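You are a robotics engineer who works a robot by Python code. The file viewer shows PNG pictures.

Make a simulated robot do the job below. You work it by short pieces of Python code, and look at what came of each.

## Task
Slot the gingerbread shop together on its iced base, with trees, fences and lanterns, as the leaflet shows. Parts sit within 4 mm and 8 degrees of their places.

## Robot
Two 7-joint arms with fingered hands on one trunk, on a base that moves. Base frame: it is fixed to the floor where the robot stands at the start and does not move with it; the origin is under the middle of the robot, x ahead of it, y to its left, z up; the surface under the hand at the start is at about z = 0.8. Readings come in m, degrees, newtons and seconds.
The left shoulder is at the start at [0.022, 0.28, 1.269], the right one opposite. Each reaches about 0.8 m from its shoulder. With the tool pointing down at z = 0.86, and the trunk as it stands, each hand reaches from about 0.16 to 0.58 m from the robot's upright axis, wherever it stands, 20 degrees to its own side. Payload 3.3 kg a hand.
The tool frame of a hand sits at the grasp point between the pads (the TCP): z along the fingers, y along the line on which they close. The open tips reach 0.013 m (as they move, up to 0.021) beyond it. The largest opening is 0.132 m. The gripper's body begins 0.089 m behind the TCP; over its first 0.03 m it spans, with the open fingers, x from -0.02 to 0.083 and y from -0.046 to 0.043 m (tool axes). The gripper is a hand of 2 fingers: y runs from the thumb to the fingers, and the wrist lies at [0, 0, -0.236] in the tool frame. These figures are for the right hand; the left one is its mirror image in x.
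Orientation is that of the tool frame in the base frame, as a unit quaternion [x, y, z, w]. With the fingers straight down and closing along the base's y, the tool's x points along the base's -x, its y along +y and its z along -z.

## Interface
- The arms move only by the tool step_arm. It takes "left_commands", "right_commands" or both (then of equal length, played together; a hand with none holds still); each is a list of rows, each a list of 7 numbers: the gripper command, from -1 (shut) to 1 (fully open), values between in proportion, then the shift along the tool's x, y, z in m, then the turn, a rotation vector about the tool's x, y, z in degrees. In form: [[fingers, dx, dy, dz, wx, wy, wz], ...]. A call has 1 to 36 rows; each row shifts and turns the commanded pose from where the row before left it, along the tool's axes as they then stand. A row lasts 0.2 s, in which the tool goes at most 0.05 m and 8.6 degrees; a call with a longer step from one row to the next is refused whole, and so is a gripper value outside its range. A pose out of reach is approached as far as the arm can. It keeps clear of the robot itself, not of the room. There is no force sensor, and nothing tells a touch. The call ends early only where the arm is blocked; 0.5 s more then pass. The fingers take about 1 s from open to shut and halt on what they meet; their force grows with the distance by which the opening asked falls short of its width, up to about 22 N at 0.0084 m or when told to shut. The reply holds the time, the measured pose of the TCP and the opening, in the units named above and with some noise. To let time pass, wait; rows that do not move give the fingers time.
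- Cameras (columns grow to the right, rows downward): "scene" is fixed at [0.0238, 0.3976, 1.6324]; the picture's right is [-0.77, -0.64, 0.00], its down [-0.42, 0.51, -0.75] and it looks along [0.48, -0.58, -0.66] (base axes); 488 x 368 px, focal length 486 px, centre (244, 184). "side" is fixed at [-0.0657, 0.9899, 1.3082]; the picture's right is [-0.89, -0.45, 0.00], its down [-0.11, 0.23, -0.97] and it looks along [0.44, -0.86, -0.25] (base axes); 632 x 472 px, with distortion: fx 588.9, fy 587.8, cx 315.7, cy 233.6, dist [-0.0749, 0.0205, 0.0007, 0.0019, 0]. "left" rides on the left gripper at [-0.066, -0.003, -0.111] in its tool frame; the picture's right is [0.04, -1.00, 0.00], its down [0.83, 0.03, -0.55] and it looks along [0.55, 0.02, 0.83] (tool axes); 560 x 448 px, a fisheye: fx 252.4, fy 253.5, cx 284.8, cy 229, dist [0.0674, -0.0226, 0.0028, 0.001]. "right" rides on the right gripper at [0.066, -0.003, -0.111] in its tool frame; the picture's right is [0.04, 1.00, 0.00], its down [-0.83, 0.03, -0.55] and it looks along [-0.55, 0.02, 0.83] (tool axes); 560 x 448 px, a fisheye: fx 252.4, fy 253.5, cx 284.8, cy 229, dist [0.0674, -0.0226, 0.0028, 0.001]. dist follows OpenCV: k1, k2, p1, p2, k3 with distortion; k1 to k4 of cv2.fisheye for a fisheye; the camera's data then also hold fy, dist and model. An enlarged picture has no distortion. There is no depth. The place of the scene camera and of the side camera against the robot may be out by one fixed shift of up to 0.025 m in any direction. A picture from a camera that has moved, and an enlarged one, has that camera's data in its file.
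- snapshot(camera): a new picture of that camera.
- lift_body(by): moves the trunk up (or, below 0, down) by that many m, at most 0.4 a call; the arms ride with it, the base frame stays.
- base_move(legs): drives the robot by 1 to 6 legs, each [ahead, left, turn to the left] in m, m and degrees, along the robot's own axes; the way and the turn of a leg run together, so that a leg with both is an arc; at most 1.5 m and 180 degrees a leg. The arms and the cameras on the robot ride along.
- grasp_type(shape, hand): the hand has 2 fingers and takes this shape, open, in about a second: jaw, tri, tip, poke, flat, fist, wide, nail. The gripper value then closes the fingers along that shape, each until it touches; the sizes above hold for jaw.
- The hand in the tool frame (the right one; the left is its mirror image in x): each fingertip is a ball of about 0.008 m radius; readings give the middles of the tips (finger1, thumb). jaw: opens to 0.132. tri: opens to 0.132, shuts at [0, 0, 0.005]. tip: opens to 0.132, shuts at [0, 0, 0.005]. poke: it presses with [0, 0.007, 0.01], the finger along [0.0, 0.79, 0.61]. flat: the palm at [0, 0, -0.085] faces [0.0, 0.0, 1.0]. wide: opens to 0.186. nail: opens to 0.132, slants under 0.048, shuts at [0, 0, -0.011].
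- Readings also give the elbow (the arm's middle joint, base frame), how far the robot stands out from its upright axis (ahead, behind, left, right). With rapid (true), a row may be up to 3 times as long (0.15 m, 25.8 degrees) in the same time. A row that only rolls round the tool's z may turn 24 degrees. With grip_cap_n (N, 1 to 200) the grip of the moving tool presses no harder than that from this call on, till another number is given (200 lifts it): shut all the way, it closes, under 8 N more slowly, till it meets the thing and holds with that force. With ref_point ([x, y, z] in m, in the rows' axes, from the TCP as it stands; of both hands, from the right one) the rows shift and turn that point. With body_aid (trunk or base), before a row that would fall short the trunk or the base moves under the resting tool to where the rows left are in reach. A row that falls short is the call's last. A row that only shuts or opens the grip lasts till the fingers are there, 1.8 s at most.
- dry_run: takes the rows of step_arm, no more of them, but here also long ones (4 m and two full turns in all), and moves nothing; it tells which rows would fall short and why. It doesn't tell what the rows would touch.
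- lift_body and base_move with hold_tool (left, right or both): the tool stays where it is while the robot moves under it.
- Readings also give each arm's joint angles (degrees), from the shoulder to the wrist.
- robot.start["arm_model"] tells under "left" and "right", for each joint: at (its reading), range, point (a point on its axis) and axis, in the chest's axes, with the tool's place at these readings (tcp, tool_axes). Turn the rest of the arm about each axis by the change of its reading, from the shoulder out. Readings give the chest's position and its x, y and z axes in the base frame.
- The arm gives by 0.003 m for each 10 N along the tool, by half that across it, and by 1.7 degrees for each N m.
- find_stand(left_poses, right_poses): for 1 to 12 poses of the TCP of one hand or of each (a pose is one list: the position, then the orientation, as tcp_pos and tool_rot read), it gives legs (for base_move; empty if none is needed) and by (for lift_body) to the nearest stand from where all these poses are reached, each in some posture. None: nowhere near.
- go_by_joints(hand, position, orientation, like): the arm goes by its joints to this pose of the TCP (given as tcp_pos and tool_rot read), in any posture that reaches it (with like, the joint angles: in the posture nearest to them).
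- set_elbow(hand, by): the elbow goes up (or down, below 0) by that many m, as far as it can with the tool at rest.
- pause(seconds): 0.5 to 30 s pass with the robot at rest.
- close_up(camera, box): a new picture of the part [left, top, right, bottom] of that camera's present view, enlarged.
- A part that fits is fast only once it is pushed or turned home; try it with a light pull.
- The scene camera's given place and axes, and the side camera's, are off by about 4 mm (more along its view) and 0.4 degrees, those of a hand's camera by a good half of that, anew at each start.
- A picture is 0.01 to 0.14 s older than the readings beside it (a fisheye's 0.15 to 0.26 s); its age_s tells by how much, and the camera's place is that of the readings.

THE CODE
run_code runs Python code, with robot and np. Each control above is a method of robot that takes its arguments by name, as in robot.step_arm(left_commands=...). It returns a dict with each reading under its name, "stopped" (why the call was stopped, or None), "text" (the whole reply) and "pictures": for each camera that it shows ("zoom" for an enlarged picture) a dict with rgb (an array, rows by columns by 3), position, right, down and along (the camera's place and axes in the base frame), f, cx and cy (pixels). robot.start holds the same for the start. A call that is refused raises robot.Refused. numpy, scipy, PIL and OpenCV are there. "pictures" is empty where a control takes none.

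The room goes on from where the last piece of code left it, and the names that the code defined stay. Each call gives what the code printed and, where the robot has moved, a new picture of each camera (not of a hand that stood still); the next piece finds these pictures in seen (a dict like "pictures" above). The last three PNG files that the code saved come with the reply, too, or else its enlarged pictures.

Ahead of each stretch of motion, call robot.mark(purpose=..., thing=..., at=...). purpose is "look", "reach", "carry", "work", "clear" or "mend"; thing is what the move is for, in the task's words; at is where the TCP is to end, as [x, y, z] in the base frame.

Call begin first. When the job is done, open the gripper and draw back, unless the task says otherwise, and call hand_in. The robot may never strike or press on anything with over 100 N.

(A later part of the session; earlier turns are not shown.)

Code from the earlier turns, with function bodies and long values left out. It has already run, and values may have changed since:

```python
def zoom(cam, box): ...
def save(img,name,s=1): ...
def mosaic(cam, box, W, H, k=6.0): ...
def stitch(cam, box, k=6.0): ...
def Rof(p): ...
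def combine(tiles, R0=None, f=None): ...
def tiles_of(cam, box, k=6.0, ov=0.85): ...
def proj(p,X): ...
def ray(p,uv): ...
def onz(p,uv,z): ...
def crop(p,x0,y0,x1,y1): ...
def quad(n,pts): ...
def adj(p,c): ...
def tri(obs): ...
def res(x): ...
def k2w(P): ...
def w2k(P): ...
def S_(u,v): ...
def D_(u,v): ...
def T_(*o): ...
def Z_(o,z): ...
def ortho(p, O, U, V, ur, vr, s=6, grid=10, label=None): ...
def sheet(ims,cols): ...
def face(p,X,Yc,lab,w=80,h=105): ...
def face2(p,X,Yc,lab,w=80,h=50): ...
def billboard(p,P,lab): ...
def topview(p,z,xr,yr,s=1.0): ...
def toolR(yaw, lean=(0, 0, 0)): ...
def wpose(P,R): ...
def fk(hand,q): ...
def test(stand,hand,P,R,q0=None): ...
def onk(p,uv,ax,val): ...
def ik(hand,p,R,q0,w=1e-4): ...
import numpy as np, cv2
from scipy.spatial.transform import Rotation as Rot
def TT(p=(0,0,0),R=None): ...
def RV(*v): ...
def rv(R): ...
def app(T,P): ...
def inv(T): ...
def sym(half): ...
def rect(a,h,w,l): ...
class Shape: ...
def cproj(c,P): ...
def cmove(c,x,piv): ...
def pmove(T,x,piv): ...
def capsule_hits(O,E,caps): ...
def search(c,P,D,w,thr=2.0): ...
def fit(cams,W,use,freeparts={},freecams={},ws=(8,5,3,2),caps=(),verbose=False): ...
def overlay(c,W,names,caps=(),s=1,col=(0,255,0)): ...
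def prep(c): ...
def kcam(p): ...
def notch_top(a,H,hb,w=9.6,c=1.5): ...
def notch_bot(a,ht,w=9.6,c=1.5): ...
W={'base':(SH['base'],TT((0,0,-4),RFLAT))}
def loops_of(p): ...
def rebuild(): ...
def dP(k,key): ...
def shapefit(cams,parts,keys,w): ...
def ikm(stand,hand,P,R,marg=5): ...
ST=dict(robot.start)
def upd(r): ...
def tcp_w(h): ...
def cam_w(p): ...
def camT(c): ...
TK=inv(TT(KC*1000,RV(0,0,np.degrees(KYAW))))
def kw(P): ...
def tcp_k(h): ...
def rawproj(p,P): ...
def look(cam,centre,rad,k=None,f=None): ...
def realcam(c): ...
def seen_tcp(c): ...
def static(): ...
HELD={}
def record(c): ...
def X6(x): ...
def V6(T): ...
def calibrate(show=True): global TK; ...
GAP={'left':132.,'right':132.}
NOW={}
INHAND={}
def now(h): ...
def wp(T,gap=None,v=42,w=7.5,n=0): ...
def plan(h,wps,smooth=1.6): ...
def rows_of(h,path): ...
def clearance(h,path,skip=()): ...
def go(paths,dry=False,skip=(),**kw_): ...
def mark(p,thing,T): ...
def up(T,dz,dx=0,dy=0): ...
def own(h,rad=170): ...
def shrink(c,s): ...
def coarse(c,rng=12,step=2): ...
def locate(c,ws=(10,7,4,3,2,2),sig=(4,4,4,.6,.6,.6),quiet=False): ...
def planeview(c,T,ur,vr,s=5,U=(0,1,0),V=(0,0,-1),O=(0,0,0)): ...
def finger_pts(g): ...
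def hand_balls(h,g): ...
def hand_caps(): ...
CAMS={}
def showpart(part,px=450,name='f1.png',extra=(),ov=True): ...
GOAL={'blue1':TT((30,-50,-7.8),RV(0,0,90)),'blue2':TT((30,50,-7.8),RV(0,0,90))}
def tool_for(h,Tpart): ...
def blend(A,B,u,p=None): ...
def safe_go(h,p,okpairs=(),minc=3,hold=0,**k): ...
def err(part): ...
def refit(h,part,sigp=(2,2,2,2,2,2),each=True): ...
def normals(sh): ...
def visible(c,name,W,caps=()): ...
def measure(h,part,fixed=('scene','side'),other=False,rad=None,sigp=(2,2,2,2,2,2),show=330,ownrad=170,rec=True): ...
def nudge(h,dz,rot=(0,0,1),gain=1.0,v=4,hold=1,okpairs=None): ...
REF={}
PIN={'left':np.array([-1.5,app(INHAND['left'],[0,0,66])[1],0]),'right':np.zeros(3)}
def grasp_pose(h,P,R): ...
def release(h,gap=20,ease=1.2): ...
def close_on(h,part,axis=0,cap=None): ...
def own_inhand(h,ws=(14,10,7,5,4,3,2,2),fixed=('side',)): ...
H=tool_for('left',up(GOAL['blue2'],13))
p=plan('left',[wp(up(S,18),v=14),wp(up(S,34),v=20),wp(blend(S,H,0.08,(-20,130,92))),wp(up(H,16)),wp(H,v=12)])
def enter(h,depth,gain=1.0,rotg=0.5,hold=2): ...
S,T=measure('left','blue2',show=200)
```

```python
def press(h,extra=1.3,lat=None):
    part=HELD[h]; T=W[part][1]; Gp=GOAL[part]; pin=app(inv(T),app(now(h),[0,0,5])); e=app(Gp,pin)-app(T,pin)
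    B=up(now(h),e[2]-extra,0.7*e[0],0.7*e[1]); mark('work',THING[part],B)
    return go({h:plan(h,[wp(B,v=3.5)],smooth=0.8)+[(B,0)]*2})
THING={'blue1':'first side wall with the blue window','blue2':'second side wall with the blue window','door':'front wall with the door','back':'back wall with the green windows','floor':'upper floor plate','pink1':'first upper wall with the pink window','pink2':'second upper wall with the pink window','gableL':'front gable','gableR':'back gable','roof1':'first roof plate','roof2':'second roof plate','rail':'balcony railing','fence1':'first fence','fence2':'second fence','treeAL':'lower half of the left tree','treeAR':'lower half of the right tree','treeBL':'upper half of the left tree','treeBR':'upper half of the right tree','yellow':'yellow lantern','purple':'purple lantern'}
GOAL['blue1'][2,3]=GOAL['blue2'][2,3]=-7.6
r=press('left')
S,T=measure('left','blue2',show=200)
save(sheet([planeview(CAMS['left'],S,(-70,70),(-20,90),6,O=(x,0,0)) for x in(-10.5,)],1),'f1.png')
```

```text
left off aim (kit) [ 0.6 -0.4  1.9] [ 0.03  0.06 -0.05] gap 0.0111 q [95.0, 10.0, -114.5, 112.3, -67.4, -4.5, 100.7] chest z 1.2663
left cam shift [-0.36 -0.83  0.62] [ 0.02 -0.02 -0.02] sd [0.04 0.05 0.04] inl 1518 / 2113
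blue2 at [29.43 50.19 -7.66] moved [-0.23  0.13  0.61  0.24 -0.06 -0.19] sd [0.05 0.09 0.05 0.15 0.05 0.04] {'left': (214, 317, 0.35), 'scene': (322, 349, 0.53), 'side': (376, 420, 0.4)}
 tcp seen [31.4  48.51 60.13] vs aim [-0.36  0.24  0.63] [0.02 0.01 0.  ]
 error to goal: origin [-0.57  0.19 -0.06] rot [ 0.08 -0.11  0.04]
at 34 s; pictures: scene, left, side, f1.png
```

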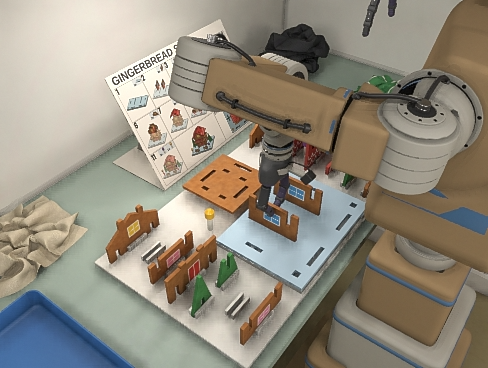

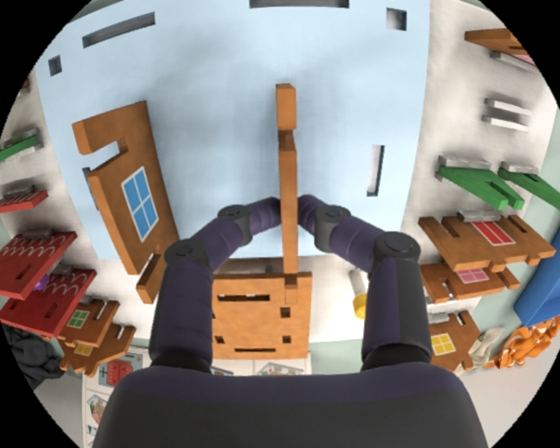

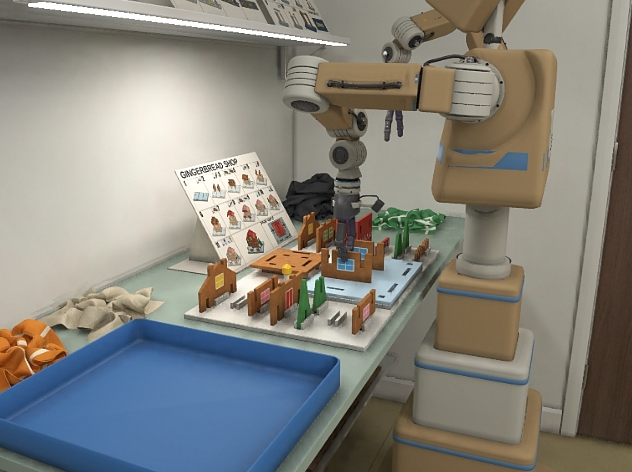

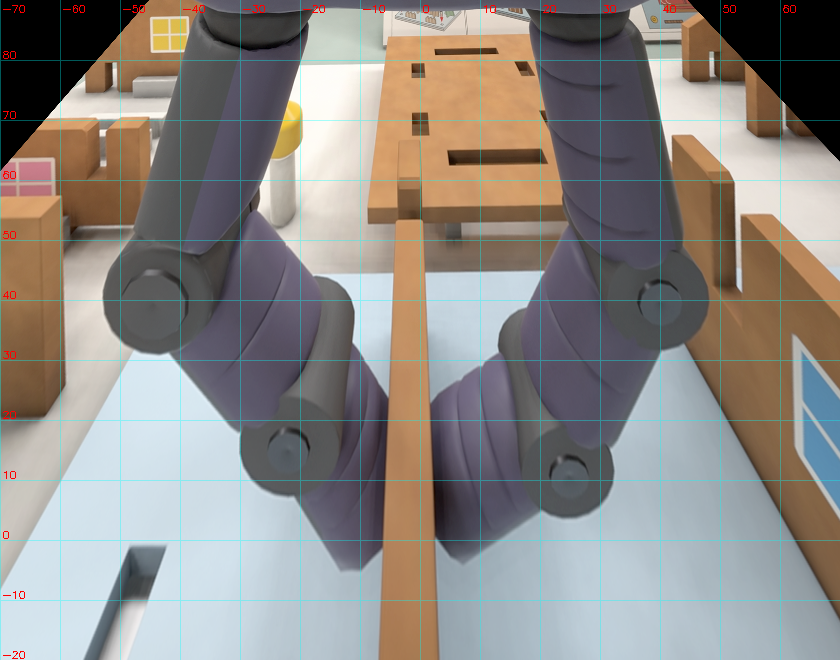

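```python
def finger_pts(g):
    y=g/2+8; ys=[8,12,22.3,74,101]
    return np.array([[y,5],[np.interp(y,ys,[20.5,24,32.5,70,88]),np.interp(y,ys,[-12,-12.5,-13.5,-18,-28])],[np.interp(y,ys,[40,42,46.5,58,66]),np.interp(y,ys,[-39,-39,-40,-45,-50])],[28,-85]])
def hand_balls(h,g):
    B=[]; F=finger_pts(g); rad=[8.3,9,9.7,10]
    for s in(1,-1):
        for i in range(3):
            for u in np.linspace(0,1,7): p=F[i]*(1-u)+F[i+1]*u; B.append([0,s*p[0],p[1],rad[i]*(1-u)+rad[i+1]*u])
    for y in(-24,0,24):
        for z in(-108,-130): B.append([0,y,z,23])
    sx=1 if h=='right' else -1
    B+=[[sx*68,-3,-113,17],[sx*78,-3,-128,18],[sx*45,0,-125,10],[0,0,-165,36],[0,0,-200,32],[0,0,-236,44]]
    return np.array(B,float)
def release(h,gap=20,ease=0.8):
    A=now(h); name=HELD.pop(h); mark('clear',THING[name],up(A,35))
    r=go({h:[(up(A,ease),max(ST[h+'_finger_gap']*1000-12,0)),(up(A,ease),gap)]}); NOW[h]=A
    return A
GOAL['door']=TT((-10,0,0)); GOAL['back']=TT((70,0,0))
RB=toolR(90,(20,0,0)); RB=RV(0,4,0)@RB
GB=grasp_pose('right',(198.2,-250.1,48),RB); print(RB[:,2])
NOW.pop('right',None); A=now('right')
pr=plan('right',[wp(blend(A,GB,0.8,(180,-290,150)),gap=30),wp(up(GB,45),gap=18,v=25)])
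print(len(pr),clearance('right',pr))
INHAND['right']=inv(GB)@W['back'][1]; HB=tool_for('right',GOAL['back'])
rows=rows_of('right',pr+[(GB,16),(up(GB,60),0),(up(GB,95,-30,60),0),(up(HB,85,40,-80),0),(up(HB,85),0),(HB,0)])
print(robot.dry_run(right_commands=rows)['text'])
print(clearance('right',[(up(GB,45),16),(up(GB,20),16),(GB,16)][0:3]))
```

```text
[-0.0655  0.342  -0.9374]
15 {}
right hand would fall short: row 11, 12, 13, 14, 15, 16, 17, 18, 19, 20, 21 (row 11: joint 1, 2 at its end (1 is at the shoulder); short by 0.023 m and 6.0 degrees; another posture of the arm reaches the last pose; with body_aid the robot looks for a place from which the rows are in reach)
right fingertips at the last pose, as now bent (base frame): [[0.421, -0.256, 0.895], [0.568, -0.246, 0.884]]
{('hand', 'back'): (3.4, 2), ('hand', 'roof2'): (3.2, 2), ('hand', 'gableR'): (4.3, 2)}
at 34 s; pictures: scene, side
```

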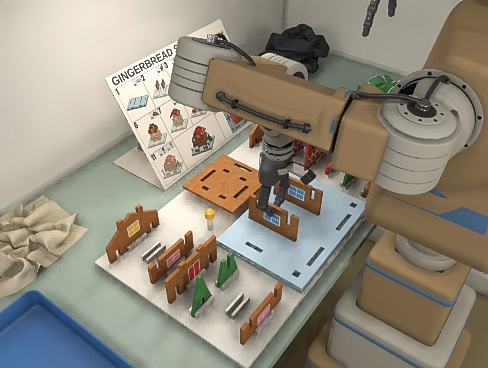

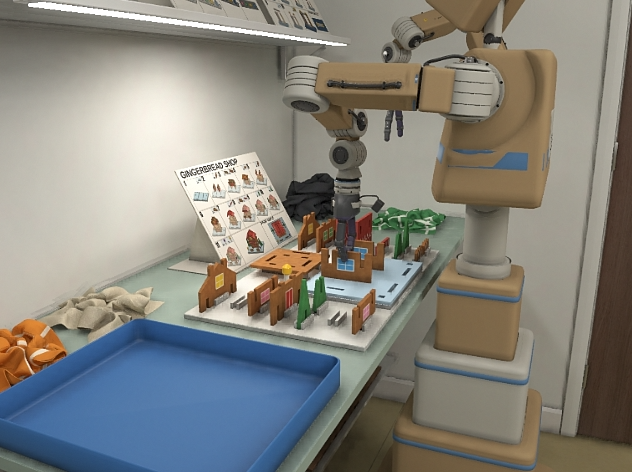

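```python
def chestT(): return TK@TT(np.array(ST['chest position'])*1000,np.array(ST['chest axes']).T)
def ik_k(h,T,q0):
    C_=inv(chestT())@T; return ik(h,C_[:3,3]/1000,C_[:3,:3],q0)
def fk_k(h,q):
    p,R,pts,ax=fk(h,q); C_=chestT(); return C_@TT(p*1000,R),app(C_,pts*1000)
q0=np.array(ST['right_joint angles'])
Tgt=up(GB,125,-25,-20)
q1,e=ik_k('right',Tgt,[95,25,-115,70,-65,15,-45]); print(q1,e)
for u in np.linspace(0,1,9):
    T_,pts=fk_k('right',q0+(q1-q0)*u); print(round(u,2),np.round(T_[:3,3]),'z',np.round(T_[:3,2],2),'elbow',np.round(pts[3]),'wrist',np.round(pts[5]))
save(np.zeros((8,8,3),np.uint8),'f1.png')
```

```text
[ 100.1019   30.1814 -102.1092   79.3729  -70.7362   25.0681  -36.2796] 2.476674885671838e-08
0.0 [  61. -453.  298.] z [ 0.  0. -1.] elbow [-139. -532.  651.] wrist [  60. -453.  534.]
0.12 [  62. -523.  306.] z [ 0.15  0.14 -0.98] elbow [-201. -589.  618.] wrist [  26. -557.  537.]
0.25 [  57. -556.  279.] z [ 0.26  0.31 -0.92] elbow [-238. -630.  557.] wrist [  -4. -628.  495.]
0.38 [  65. -542.  232.] z [ 0.3   0.47 -0.83] elbow [-239. -651.  486.] wrist [  -7. -655.  427.]
0.5 [  88. -487.  189.] z [ 0.27  0.62 -0.73] elbow [-206. -652.  423.] wrist [  25. -635.  363.]
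0.62 [ 113. -408.  165.] z [ 0.16  0.72 -0.68] elbow [-146. -632.  387.] wrist [  76. -578.  325.]
0.75 [ 132. -332.  157.] z [ 0.01  0.71 -0.7 ] elbow [ -78. -595.  385.] wrist [ 129. -500.  323.]
0.88 [ 147. -281.  159.] z [-0.09  0.59 -0.8 ] elbow [ -19. -545.  418.] wrist [ 167. -420.  349.]
1.0 [ 173. -270.  173.] z [-0.07  0.34 -0.94] elbow [  16. -484.  477.] wrist [ 189. -351.  395.]
at 34 s; pictures: f1.png
```

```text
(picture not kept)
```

```python
PIN['left']=np.array([-1.5,-1.0,0])
A=release('left')
GD=grasp_pose('left',(86.1,250.2,47.5),toolR(90))
p=plan('left',[wp(up(A,34),v=20),wp(blend(A,GD,0.6,(60,170,104))),wp(up(GD,42)),wp(GD,v=14)])
mark('reach',THING['door'],GD)
r=safe_go('left',p,hold=0)
mark('reach',THING['back'],GB)
Tw=inv(TK)@Tgt
r=upd(robot.go_by_joints(hand='right',position=[float(v) for v in Tw[:3,3]/1000],orientation=[float(v) for v in Rot.from_matrix(Tw[:3,:3]).as_quat()],like=[float(v) for v in q1]))
print(ST['right_joint angles'],np.round(tcp_k('right')[:3,3],1),ST['time'],ST['chest position'])
NOW['right']=Tgt
r=safe_go('right',plan('right',[wp(up(GB,62),gap=18,v=20,n=4)]),hold=2)
c,S=own('right'); NOW['right']=S
print(ST['right_fingertips'])
save(planeview(c,S,(-30,30),(-25,25),8,U=(0,1,0),V=(1,0,0),O=(0,0,5)),'f1.png')
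```

```text
left off aim (kit) [-0.1 -0.2 -1. ] [ 0.01  0.06 -0.04] gap 0.019 q [94.9, 10.0, -114.6, 112.2, -67.4, -4.6, 100.7] chest z 1.2663
19 rows; near {('hand', 'blue2'): (4.2, 0), ('hand', 'door'): (4.7, 17)}
left off aim (kit) [-1.1  0.6 -1. ] [-0.21 -0.13 -0.3 ] gap 0.0217 q [99.3, 44.7, -125.8, 107.0, -59.5, -2.5, -30.7] chest z 1.2672
[99.6, 31.3, -100.0, 81.2, -72.1, 23.8, -35.7] [ 172.5 -269.9  173. ] 43.6 [0.171, -0.3556, 1.2669]
8 rows; near {}
right off aim (kit) [0.7 0.8 0.7] [-0.02  0.17 -0.07] gap 0.0308 q [92.2, 22.8, -104.1, 67.1, -65.8, 23.2, -41.2] chest z 1.2669
right cam shift [ 0.9   2.97 -0.8 ] [-0.05 -0.03  0.07] sd [0.03 0.02 0.04] inl 4046 / 4814
EH [-1.14 -0.82 -2.69 -0.11  0.06 -0.2 ] [ 1.42 -1.02  4.06  0.13  0.01 -0.01] TK [-1.09 -2.54  0.17  0.03 -0.05  0.06] last res [-0.33  0.01  0.97  0.03 -0.   -0.01]
seen tcp [ 198.45 -249.63  111.63] vs aim [0.25 0.47 1.63] [-0.02  0.15 -0.08]
[[0.0, 0.0204, 0.0063], [0.0001, -0.0286, 0.0038]]
at 46 s; pictures: scene, right, left, side, f1.png
```

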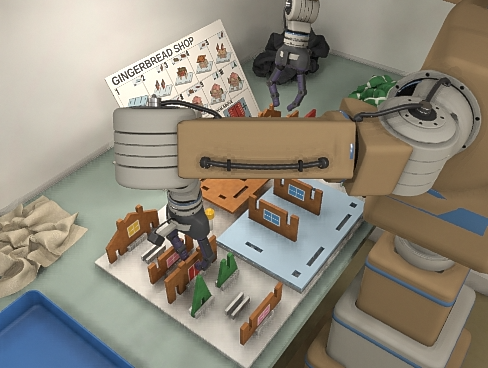

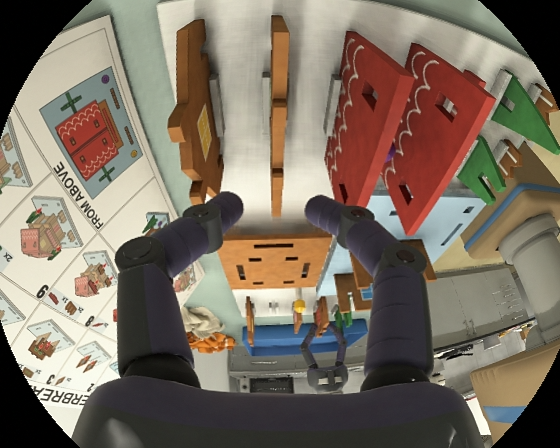

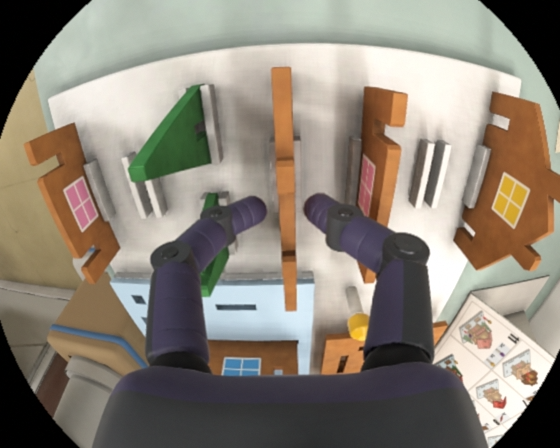

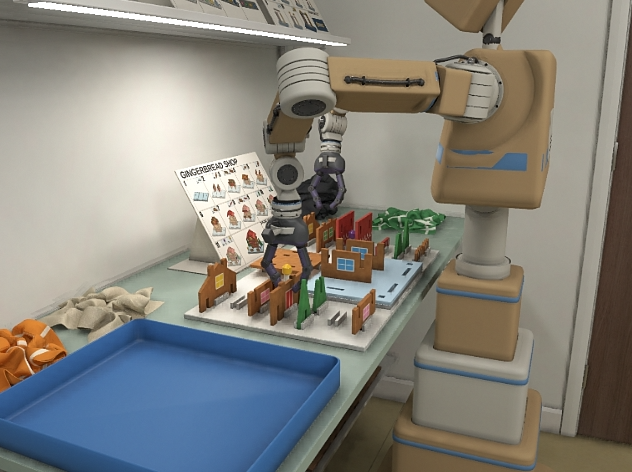

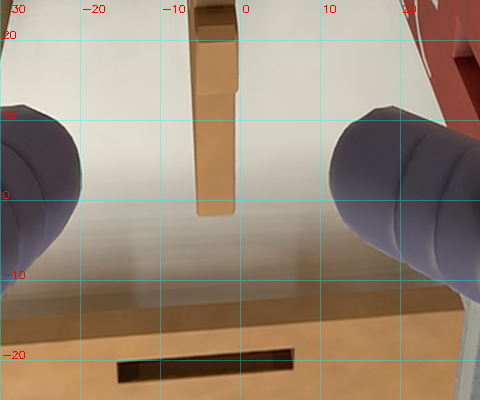

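```python
PIN['right']=np.array([1.5,0,0])
GB=grasp_pose('right',(198.2,-250.1,48),RB)
GAP['right']=16
r=safe_go('right',plan('right',[wp(up(GB,24),gap=16,v=16)]),hold=1)
print(ST['right_fingertips'])
c,S=own('right'); NOW['right']=S
save(planeview(c,S,(-60,60),(-20,60),5,O=(9.5,0,0)),'f1.png')
```

```text
5 rows; near {('hand', 'back'): (10.4, 4)}
right off aim (kit) [-0.4 -0.5  0.2] [-0.01  0.17 -0.08] gap 0.0162 q [87.6, 21.6, -105.6, 63.9, -62.1, 21.7, -43.1] chest z 1.2669
[[0.0, 0.0153, 0.0054], [-0.0011, -0.0172, 0.0045]]
right cam shift [1.43 1.17 0.26] [0.07 0.08 0.11] sd [0.03 0.02 0.03] inl 3260 / 3958
EH [-1.08 -1.09 -2.36 -0.11  0.05 -0.19] [ 1.02 -0.97  4.69  0.11  0.04 -0.01] TK [-1.04 -2.57  0.6   0.04 -0.05  0.08] last res [-0.91  0.53  0.29 -0.04  0.09  0.  ]
seen tcp [ 198.1  -249.92   72.95] vs aim [-0.13 -1.23  0.44] [-0.01  0.23 -0.05]
at 47 s; pictures: scene, right, side, f1.png
```

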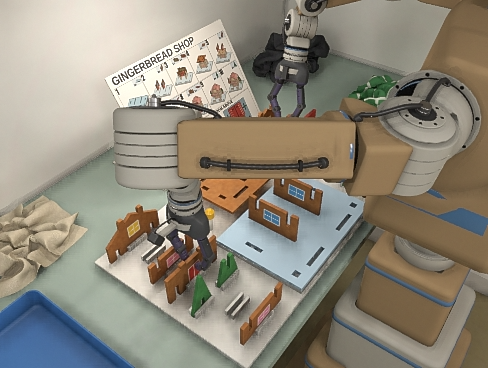

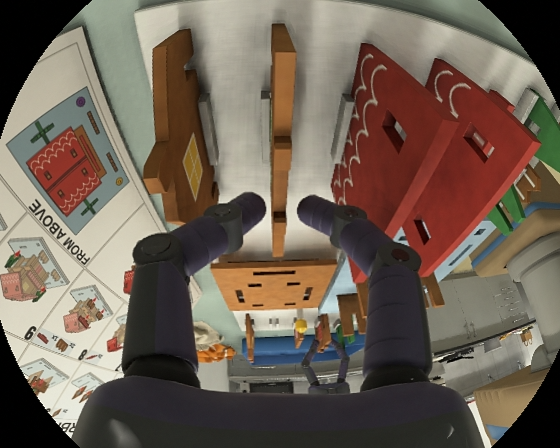

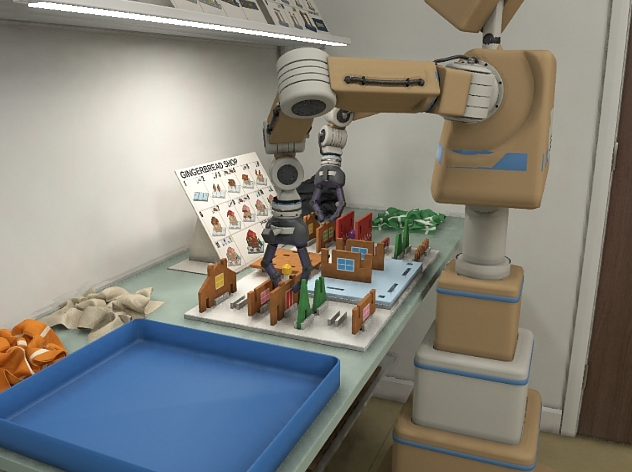

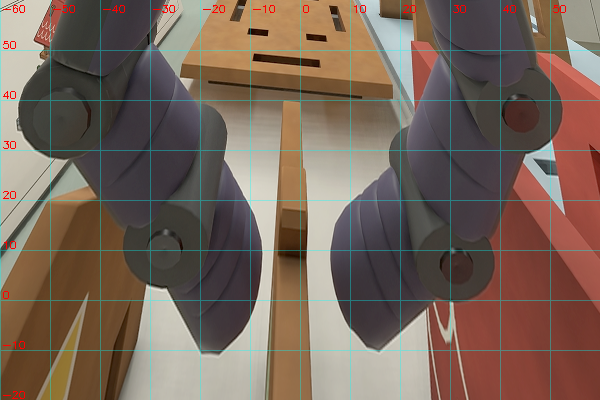

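```python
PIN['right']=np.array([1.0,-0.6,0])
GB=grasp_pose('right',(198.5,-250.1,49),RB)
p=plan('right',[wp(GB,gap=16,v=10)]); print(clearance('right',p))
r=go({'right':p+[(GB,16),(GB,0)]})
print(ST['right_fingertips'])
HELD['right']='back'; INHAND['right']=inv(GB)@W['back'][1]
S,T=measure('right','back',fixed=('side',),show=400)
for n in('roof2','gableR'):
    o,st=fit(CAMS,W,[n],{n:(1,1,1,1,1,1)},{},ws=(6,4,3,2),caps=hand_caps()); print(n,np.round(o[n][0],2))
```

```text
{('hand', 'back'): (3.1, 3), ('hand', 'roof2'): (3.8, 3), ('hand', 'gableR'): (4.9, 3)}
right off aim (kit) [-0.6  1.  -0.8] [-0.2  -0.5   0.07] gap 0.0043 q [84.8, 20.8, -106.4, 62.0, -59.4, 20.2, -44.2] chest z 1.2669
[[0.0005, 0.0098, 0.0047], [-0.0004, -0.0085, 0.0037]]
right cam shift [-0.77 -0.21 -0.35] [ 0.05 -0.09 -0.01] sd [0.03 0.02 0.02] inl 2492 / 3106
back at [ 198.02 -250.25  -16.93] moved [-1.   -0.77  1.47  0.58 -1.16 -0.12] sd [0.04 0.08 0.06 0.07 0.06 0.04] {'right': (191, 262, 0.44), 'side': (312, 332, 0.21)}
 tcp seen [ 197.39 -248.77   48.48] vs aim [-0.53  0.39 -0.9 ] [-0.17 -0.51 -0.03]
 error to goal: origin [ 128.02 -250.25  -16.93] rot [ 0.42 -1.71 -0.15]
roof2 [-0.06 -0.04  0.05 -0.02  0.11  0.04]
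gableR [ 0.   -0.08  0.03  0.04 -0.06 -0.03]
at 50 s; pictures: scene, right, side, f1.png
```

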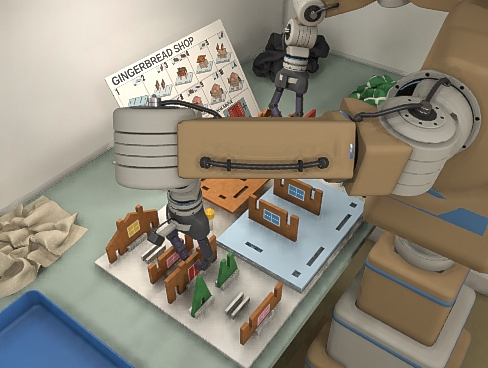

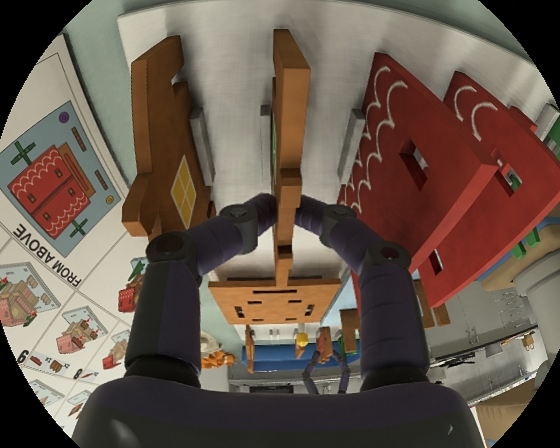

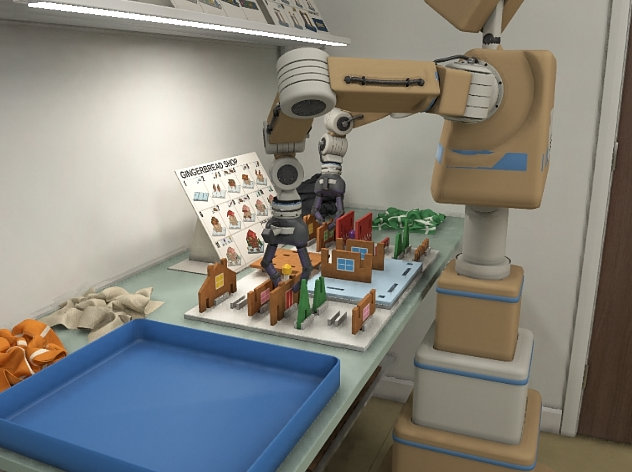

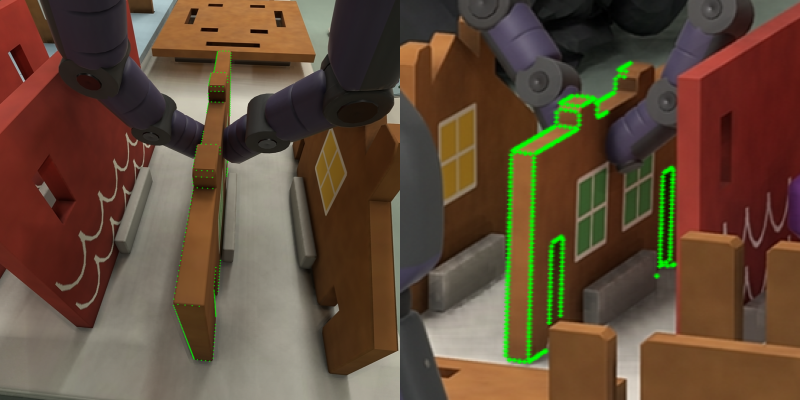

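```python
H=tool_for('right',up(GOAL['back'],75.5))
p=plan('right',[wp(up(S,18),v=12),wp(up(S,55),v=25),wp(blend(S,H,0.5,(185,-110,150))),wp(up(H,16,12,-10)),wp(H,v=12)])
mark('carry',THING['back'],tool_for('right',GOAL['back']))
r=safe_go('right',p,hold=2)
S,T=measure('right','back',show=400,sigp=(3,3,3,3,3,3))
def refresh(names):
    cams=dict(CAMS); o,st=fit(cams,W,list(names),{n:(1,1,.5,1,1,1) for n in names},{},ws=(7,5,4,3,2,2),caps=hand_caps())
    for n in names:
        T=W[n][1]; print(' ',n,'moved',np.round(o[n][0],2),'vs goal',np.round(T[:3,3]-GOAL[n][:3,3],2) if n in GOAL else '',np.round(rv(T[:3,:3]@GOAL[n][:3,:3].T),2) if n in GOAL else '',[v[1] for k,v in st.items() if k[1]==n])
refresh(['blue1','blue2'])
```

```text
16 rows; near {('hand', 'roof2'): (5.2, 0), ('hand', 'gableR'): (9.0, 0), ('part', 'h_back'): (-3.5, 0), ('part', 'board'): (1.8, 0), ('part', 'blue2'): (7.5, 15), ('part', 'blue1'): (8.0, 15)}
right off aim (kit) [0.1 1.4 1.2] [ 0.39 -0.17  0.13] gap 0.0044 q [90.0, -7.0, -92.4, 77.8, -68.1, 6.5, -3.4] chest z 1.2708
right cam shift [ 0.68  0.25 -1.33] [ 0.08 -0.04 -0.04] sd [0.07 0.05 0.05] inl 2265 / 2960
back at [69.43  0.64 77.42] moved [ 0.05 -0.31  1.1   0.12  0.5  -0.35] sd [0.03 0.07 0.04 0.05 0.06 0.03] {'right': (125, 303, 1.21), 'scene': (211, 434, 0.5), 'side': (398, 445, 0.39)}
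 tcp seen [ 70.88   2.33 141.73] vs aim [-0.43  0.37  0.84] [ 0.44 -0.12  0.13]
 error to goal: origin [-0.57  0.64 77.42] rot [ 0.56  0.38 -0.22]
  blue1 moved [ 0.04  0.26 -0.21 -0.15  0.14  0.01] vs goal [-0.45  0.25 -0.19] [ 0.24  0.1  -0.27] [269, 358, 347]
  blue2 moved [ 0.02  0.03 -0.03 -0.39  0.07 -0.07] vs goal [-0.6  -0.05 -0.09] [-0.31 -0.04 -0.03] [284, 325, 404]
at 54 s; pictures: scene, right, side, f1.png
```

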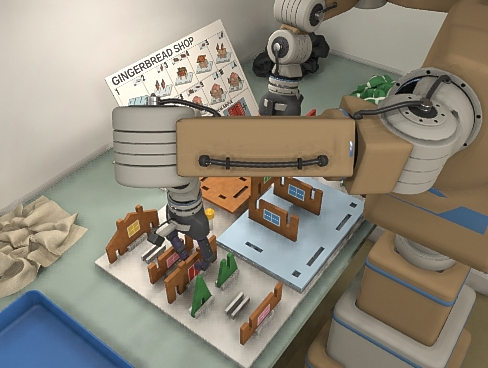

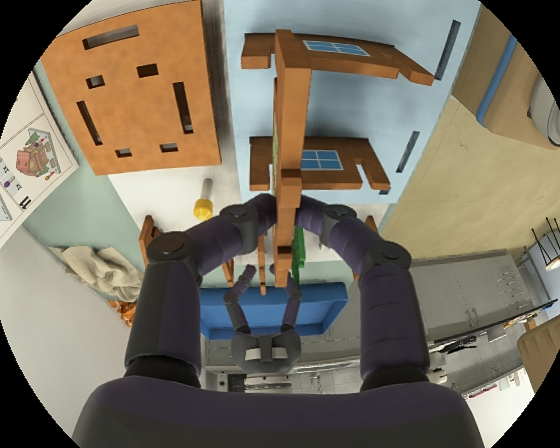

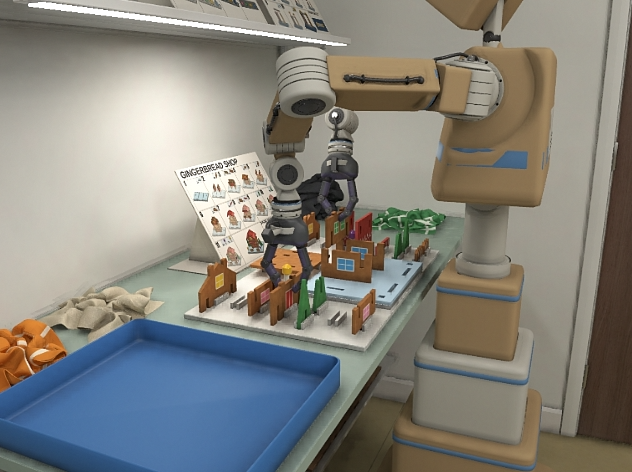

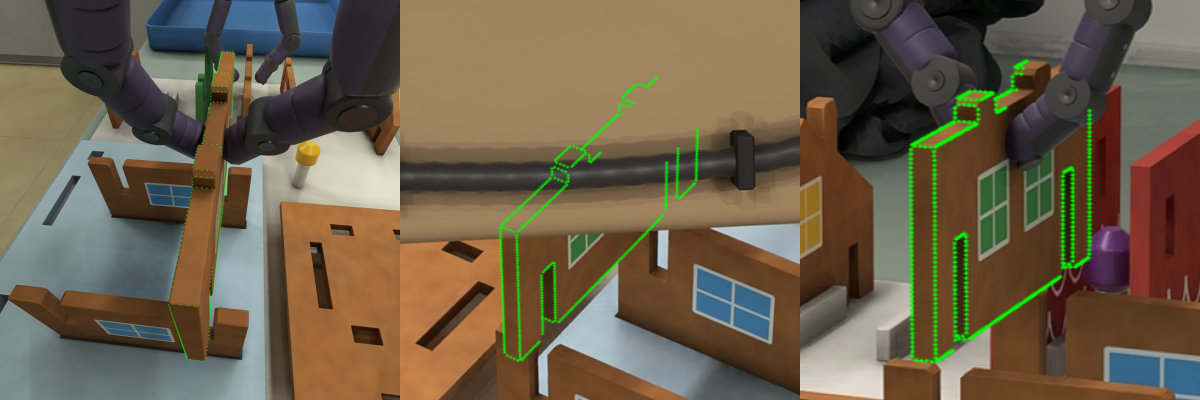

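```python
GOAL['back']=TT((69.5,0.1,0)); GOAL['door']=TT((-10.5,0.1,0))
REF['back']=REF['door']=np.array([0,0,15.])
r=nudge('right',38,rot=(1,1,1),gain=0.8,v=10,hold=2)
S,T=measure('right','back',show=200)
```

```text
right off aim (kit) [ 0.8 -1.4  1.4] [-0.19  0.18 -0.12] gap 0.0044 q [85.7, -7.8, -96.0, 75.2, -65.0, 3.8, -6.2] chest z 1.2708
right cam shift [-0.83 -0.09 -0.26] [ 0.05  0.04 -0.03] sd [0.05 0.04 0.04] inl 2217 / 2751
back at [69.14 -0.75 38.33] moved [-0.42  0.19 -0.86  0.1   0.02  0.08] sd [0.03 0.07 0.05 0.06 0.06 0.03] {'right': (232, 295, 0.59), 'scene': (262, 358, 0.58), 'side': (284, 314, 0.53)}
 tcp seen [ 70.89   1.32 103.49] vs aim [ 0.3  -1.09  1.19] [-0.11  0.19 -0.06]
 error to goal: origin [-0.36 -0.85 38.33] rot [ 0.1   0.28 -0.03]
at 55 s; pictures: scene, right, side, f1.png
```

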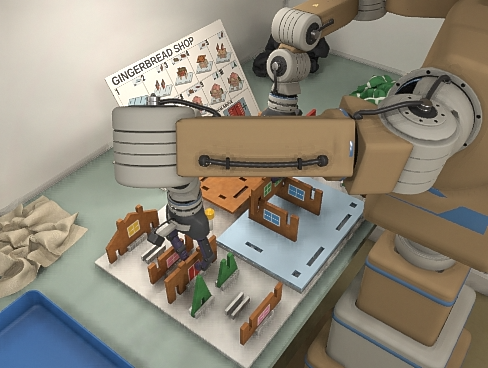

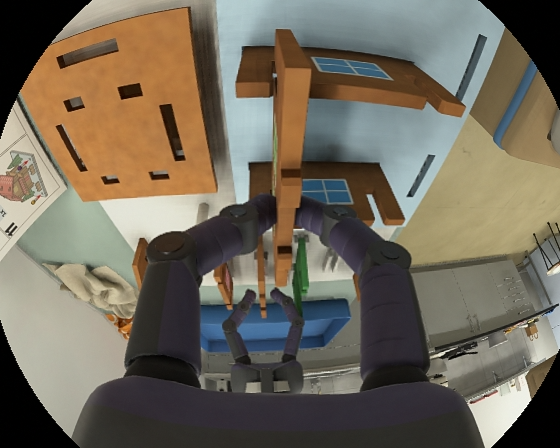

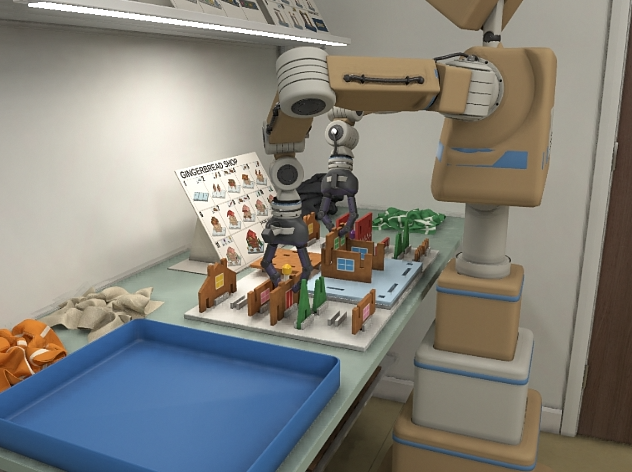

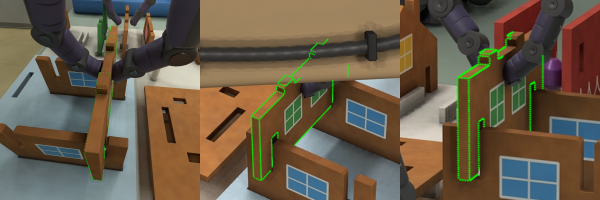

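```python
def slide_home(h,v=7,extra=1.3,gain=0.9,first=3.0):
    part=HELD[h]; T=W[part][1]; Gp=GOAL[part]; ref=REF.get(part,np.zeros(3)); e=app(Gp,ref)-app(T,ref)
    A=up(now(h),-first,e[0]*gain,e[1]*gain); B=up(now(h),e[2]-extra,e[0]*gain,e[1]*gain); mark('work',THING[part],B)
    p=plan(h,[wp(A,v=3,n=1),wp(up(B,4),v=v),wp(B,v=3)],smooth=0.8)
    return go({h:p+[p[-1]]*2})
r=slide_home('right')
S,T=measure('right','back',show=300); refresh(['blue1','blue2'])
```

```text
right off aim (kit) [-0.4  0.4  0.7] [ 0.08 -0.01 -0.04] gap 0.0049 q [81.4, -9.0, -99.5, 70.8, -61.1, 2.2, -10.0] chest z 1.2709
right cam shift [-1.2   0.34  0.05] [0.02 0.01 0.04] sd [0.04 0.03 0.03] inl 1904 / 2382
back at [69.61  0.15  0.24] moved [-0.03 -0.15  0.12 -0.13  0.4   0.12] sd [0.04 0.06 0.05 0.06 0.06 0.03] {'right': (171, 239, 0.59), 'scene': (290, 326, 0.51), 'side': (246, 265, 0.41)}
 tcp seen [71.59  2.38 65.28] vs aim [0.44 0.27 1.43] [ 0.07 -0.06 -0.05]
 error to goal: origin [0.11 0.05 0.24] rot [0.04 0.62 0.04]
  blue1 moved [ 0.03  0.13  0.04  0.05 -0.14  0.05] vs goal [-0.32  0.41 -0.16] [ 0.29 -0.04 -0.22] [214, 248, 271]
  blue2 moved [ 0.26 -0.04  0.02 -0.2   0.02 -0.02] vs goal [-0.35 -0.23 -0.07] [-0.51 -0.02 -0.05] [114, 347, 351]
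at 57 s; pictures: scene, right, side, f1.png
```

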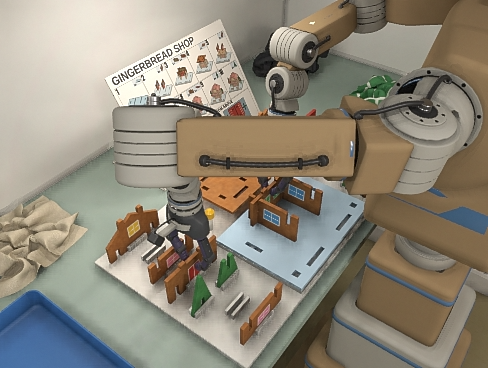

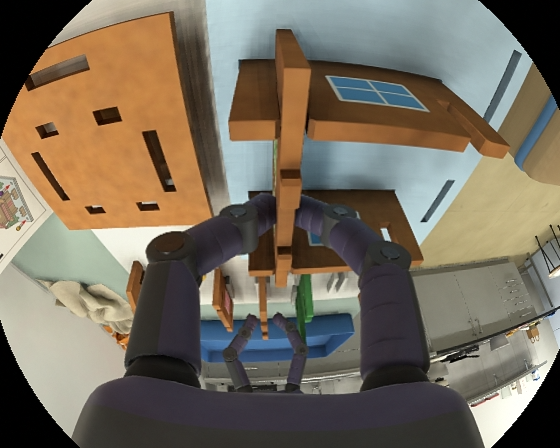

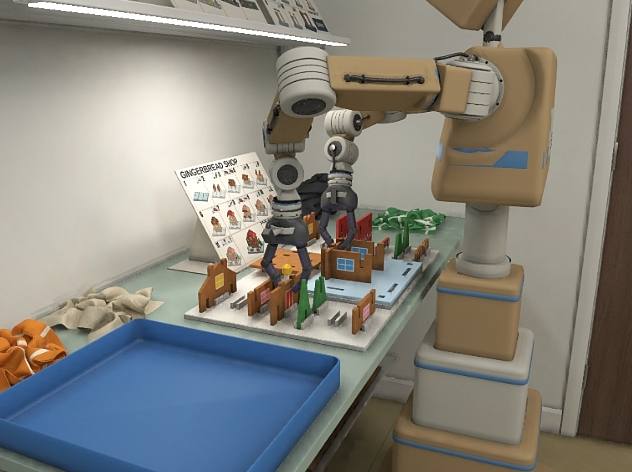

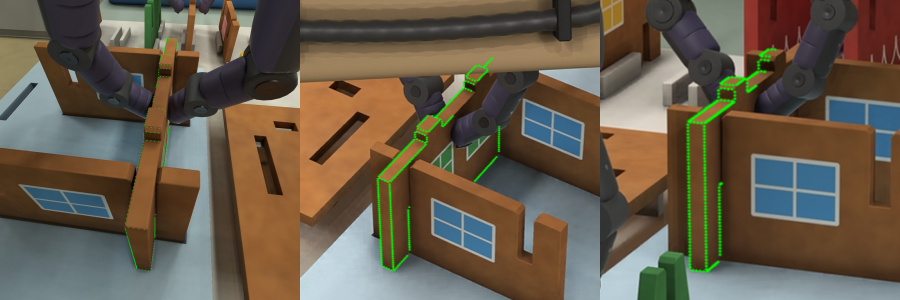

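```python
A=release('right',gap=18)
PARK=TT((205,-255,165),toolR(90,(20,0,0)))
p=plan('right',[wp(up(A,38),v=20),wp(blend(A,PARK,0.5,(130,-130,150))),wp(PARK)])
mark('clear',THING['back'],PARK)
r=safe_go('right',p,minc=2)
c,S=own('left'); NOW['left']=S
mark('reach',THING['door'],GD)
A=close_on('left','door')
S,T=measure('left','door',show=200)
H=tool_for('left',up(GOAL['door'],76))
p=plan('left',[wp(up(S,18),v=12),wp(up(S,85),v=30),wp(blend(S,H,0.5,(50,140,156))),wp(up(H,12,5,15)),wp(H,v=12)])
mark('carry',THING['door'],tool_for('left',GOAL['door']))
r=safe_go('left',p,hold=2)
S,T=measure('left','door',show=300,other=True,sigp=(3,3,3,3,3,3)); refresh(['blue1','blue2','back'])
```

```text
right off aim (kit) [-0.4  0.1 -0.9] [-0.07  0.11  0.11] gap 0.0201 q [81.3, -9.0, -99.5, 70.9, -61.2, 2.1, -9.9] chest z 1.2708
11 rows; near {('hand', 'back'): (3.8, 0)}
right off aim (kit) [ 0.8  0.4 -0.7] [-0.24  0.45  0.1 ] gap 0.02 q [96.1, 26.6, -98.0, 72.7, -71.3, 19.9, -40.5] chest z 1.2708
left cam shift [-0.71 -1.24 -0.62] [ 0.    0.07 -0.04] sd [0.03 0.04 0.05] inl 1157 / 1690
EH [-1.09 -0.81 -2.33 -0.11  0.05 -0.19] [ 1.18 -1.21  4.91  0.06  0.02 -0.03] TK [-1.33 -2.58  0.45  0.03 -0.04  0.08] last res [-0.46  0.55  1.04  0.   -0.07 -0.  ]
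seen tcp [ 85.31 249.56  48.  ] vs aim [0.21 0.86 0.5 ] [-0.28 -0.21 -0.18]
left off aim (kit) [-0.4 -0.9  1.7] [-0.02  0.02 -0.1 ] gap 0.0075 q [98.1, 44.7, -125.1, 106.8, -59.5, -3.3, -30.6] chest z 1.2708
left cam shift [ 1.44 -0.32 -1.16] [-0.06  0.02 -0.16] sd [0.05 0.04 0.05] inl 1000 / 1504
door at [ 86.17 248.44 -16.43] moved [-0.75 -0.39  0.81  0.08 -0.66  0.  ] sd [0.04 0.06 0.05 0.05 0.05 0.03] {'left': (181, 230, 0.3), 'scene': (392, 433, 0.48), 'side': (272, 354, 0.31)}
 tcp seen [ 85.46 248.17  48.24] vs aim [ 0.37 -1.39  0.24] [-0.05  0.02 -0.03]
 error to goal: origin [ 96.67 248.34 -16.43] rot [ 0.04 -0.67 -0.04]
15 rows; near {('part', 'h_door'): (-4.0, 0), ('part', 'board'): (3.0, 0), ('part', 'blue2'): (8.3, 12), ('part', 'blue1'): (8.5, 14)}
left off aim (kit) [ 0.2  0.4 -0.1] [0.09 0.14 0.12] gap 0.0075 q [106.1, 2.8, -105.2, 121.5, -69.3, 6.0, 27.5] chest z 1.2695
left cam shift [-1.54 -1.85  0.06] [ 0.04 -0.   -0.12] sd [0.07 0.05 0.05] inl 2458 / 3125
right cam shift [ 0.26 -0.48 -1.24] [ 0.09  0.06 -0.15] sd [0.2  0.12 0.25] inl 819 / 1008
door at [-9.9  -1.17 76.66] moved [ 0.86  0.34  0.12  0.04 -0.41 -0.03] sd [0.04 0.08 0.05 0.05 0.05 0.03] {'left': (35, 349, 2.54), 'scene': (395, 436, 0.46), 'side': (422, 464, 0.34), 'right': (47, 109, 0.43)}
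 tcp seen [-10.9   -1.87 141.22] vs aim [-0.45 -1.75  0.53] [0.11 0.08 0.01]
 error to goal: origin [ 0.6  -1.27 76.66] rot [ 0.15 -0.33 -0.02]
  blue1 moved [-0.13  0.11  0.15 -0.17  0.04 -0.07] vs goal [-0.47  0.4  -0.  ] [ 0.12 -0.   -0.29] [68, 277, 274, 70]
  blue2 moved [ 0.08 -0.01 -0.01 -0.13 -0.02  0.04] vs goal [-0.25 -0.33 -0.08] [-0.64 -0.05 -0.01] [177, 319, 354, 72]
  back moved [-0.42  0.2   0.12 -0.07 -0.75 -0.04] vs goal [0.19 0.2  0.36] [-0.03 -0.13  0.  ] [252, 390, 317, 57]
at 67 s; pictures: scene, right, left, side, f1.png
```

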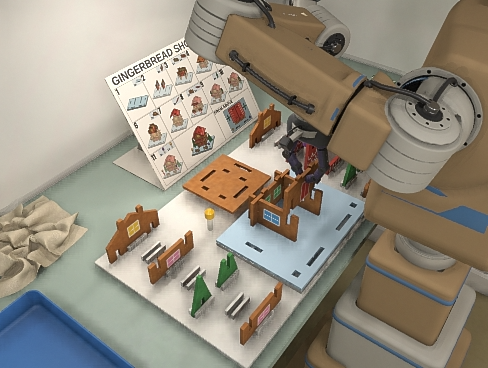

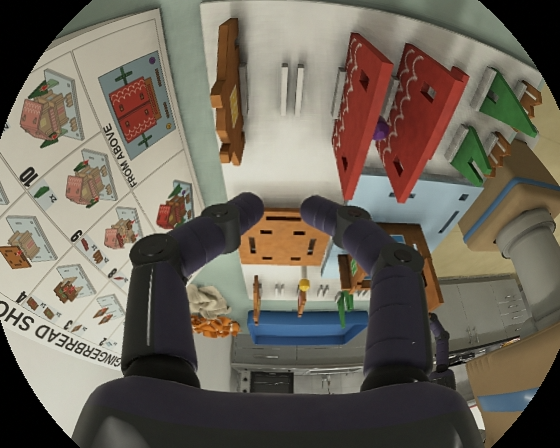

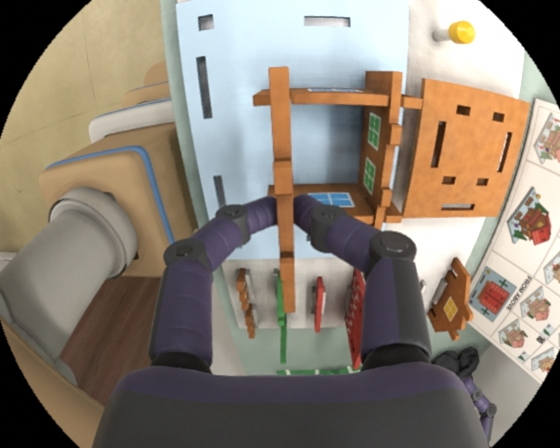

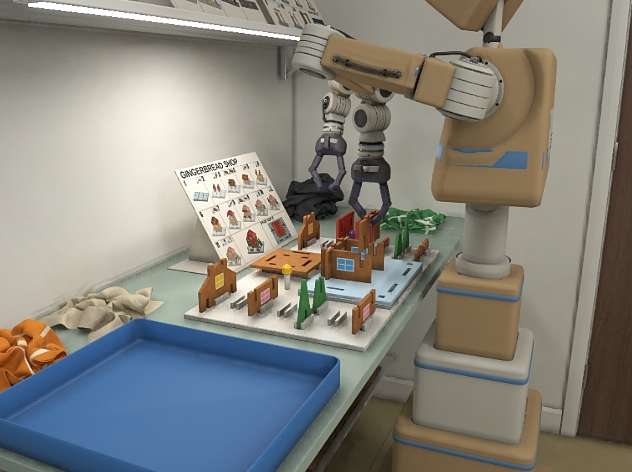

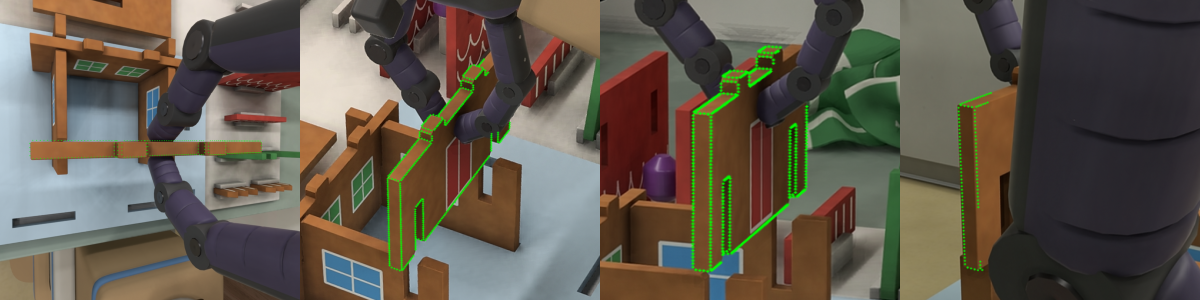

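```python
GOAL['door']=TT((-10.3,0.1,0.2))
r=nudge('left',38,rot=(1,1,1),gain=0.6,v=10,hold=2)
S,T=measure('left','door',show=200)
e=app(GOAL['door'],REF['door'])-app(T,REF['door'])
if np.abs(e[:2]).max()<1.6:
    r=slide_home('left')
    S,T=measure('left','door',show=300); refresh(['blue1','blue2','back'])
```

```text
left off aim (kit) [ 1.2  2.7 -0.7] [ 0.07 -0.14  0.08] gap 0.0076 q [100.5, 1.7, -109.7, 119.0, -67.9, -0.3, 25.2] chest z 1.2695
left cam shift [ 1.02 -0.2  -0.01] [ 0.02  0.01 -0.1 ] sd [0.05 0.04 0.04] inl 2224 / 2777
door at [-10.3    1.12  37.69] moved [-0.63 -0.22  0.04 -0.06  0.12 -0.01] sd [0.04 0.07 0.05 0.07 0.06 0.03] {'left': (228, 274, 0.27), 'scene': (344, 376, 0.54), 'side': (332, 345, 0.41)}
 tcp seen [-10.54   0.66 102.21] vs aim [ 0.37  1.68 -0.55] [ 0.1  -0.16 -0.01]
 error to goal: origin [ 0.    1.02 37.49] rot [ 0.1  -0.17 -0.03]
left off aim (kit) [ 0.6 -0.   1.6] [-0.03  0.02  0.12] gap 0.0076 q [94.9, 0.3, -113.8, 114.6, -66.0, -5.4, 21.9] chest z 1.2696
left cam shift [ 0.23 -0.27  0.65] [ 0.03  0.04 -0.07] sd [0.04 0.03 0.03] inl 1592 / 2261
door at [-10.14  -0.57   0.36] moved [-0.17 -0.    0.15 -0.1   0.25  0.02] sd [0.04 0.07 0.06 0.07 0.06 0.04] {'left': (175, 230, 0.33), 'scene': (317, 360, 0.51), 'side': (309, 335, 0.33)}
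 tcp seen [-10.08  -0.9   64.73] vs aim [ 0.42 -0.67  1.31] [-0.05 -0.03  0.02]
 error to goal: origin [ 0.16 -0.67  0.16] rot [-0.05  0.04  0.01]
  blue1 moved [-0.12 -0.06  0.04 -0.07  0.22 -0.04] vs goal [-0.74  0.3   0.03] [ 0.05  0.22 -0.33] [109, 134, 147]
  blue2 moved [-0.12 -0.15  0.03  0.1   0.04  0.27] vs goal [-0.4  -0.41 -0.05] [-0.54 -0.01  0.26] [249, 290, 293]
  back moved [-0.08  0.08  0.13 -0.   -0.06 -0.02] vs goal [0.15 0.28 0.49] [-0.03 -0.18 -0.02] [199, 320, 336]
at 71 s; pictures: scene, left, side, f1.png
```

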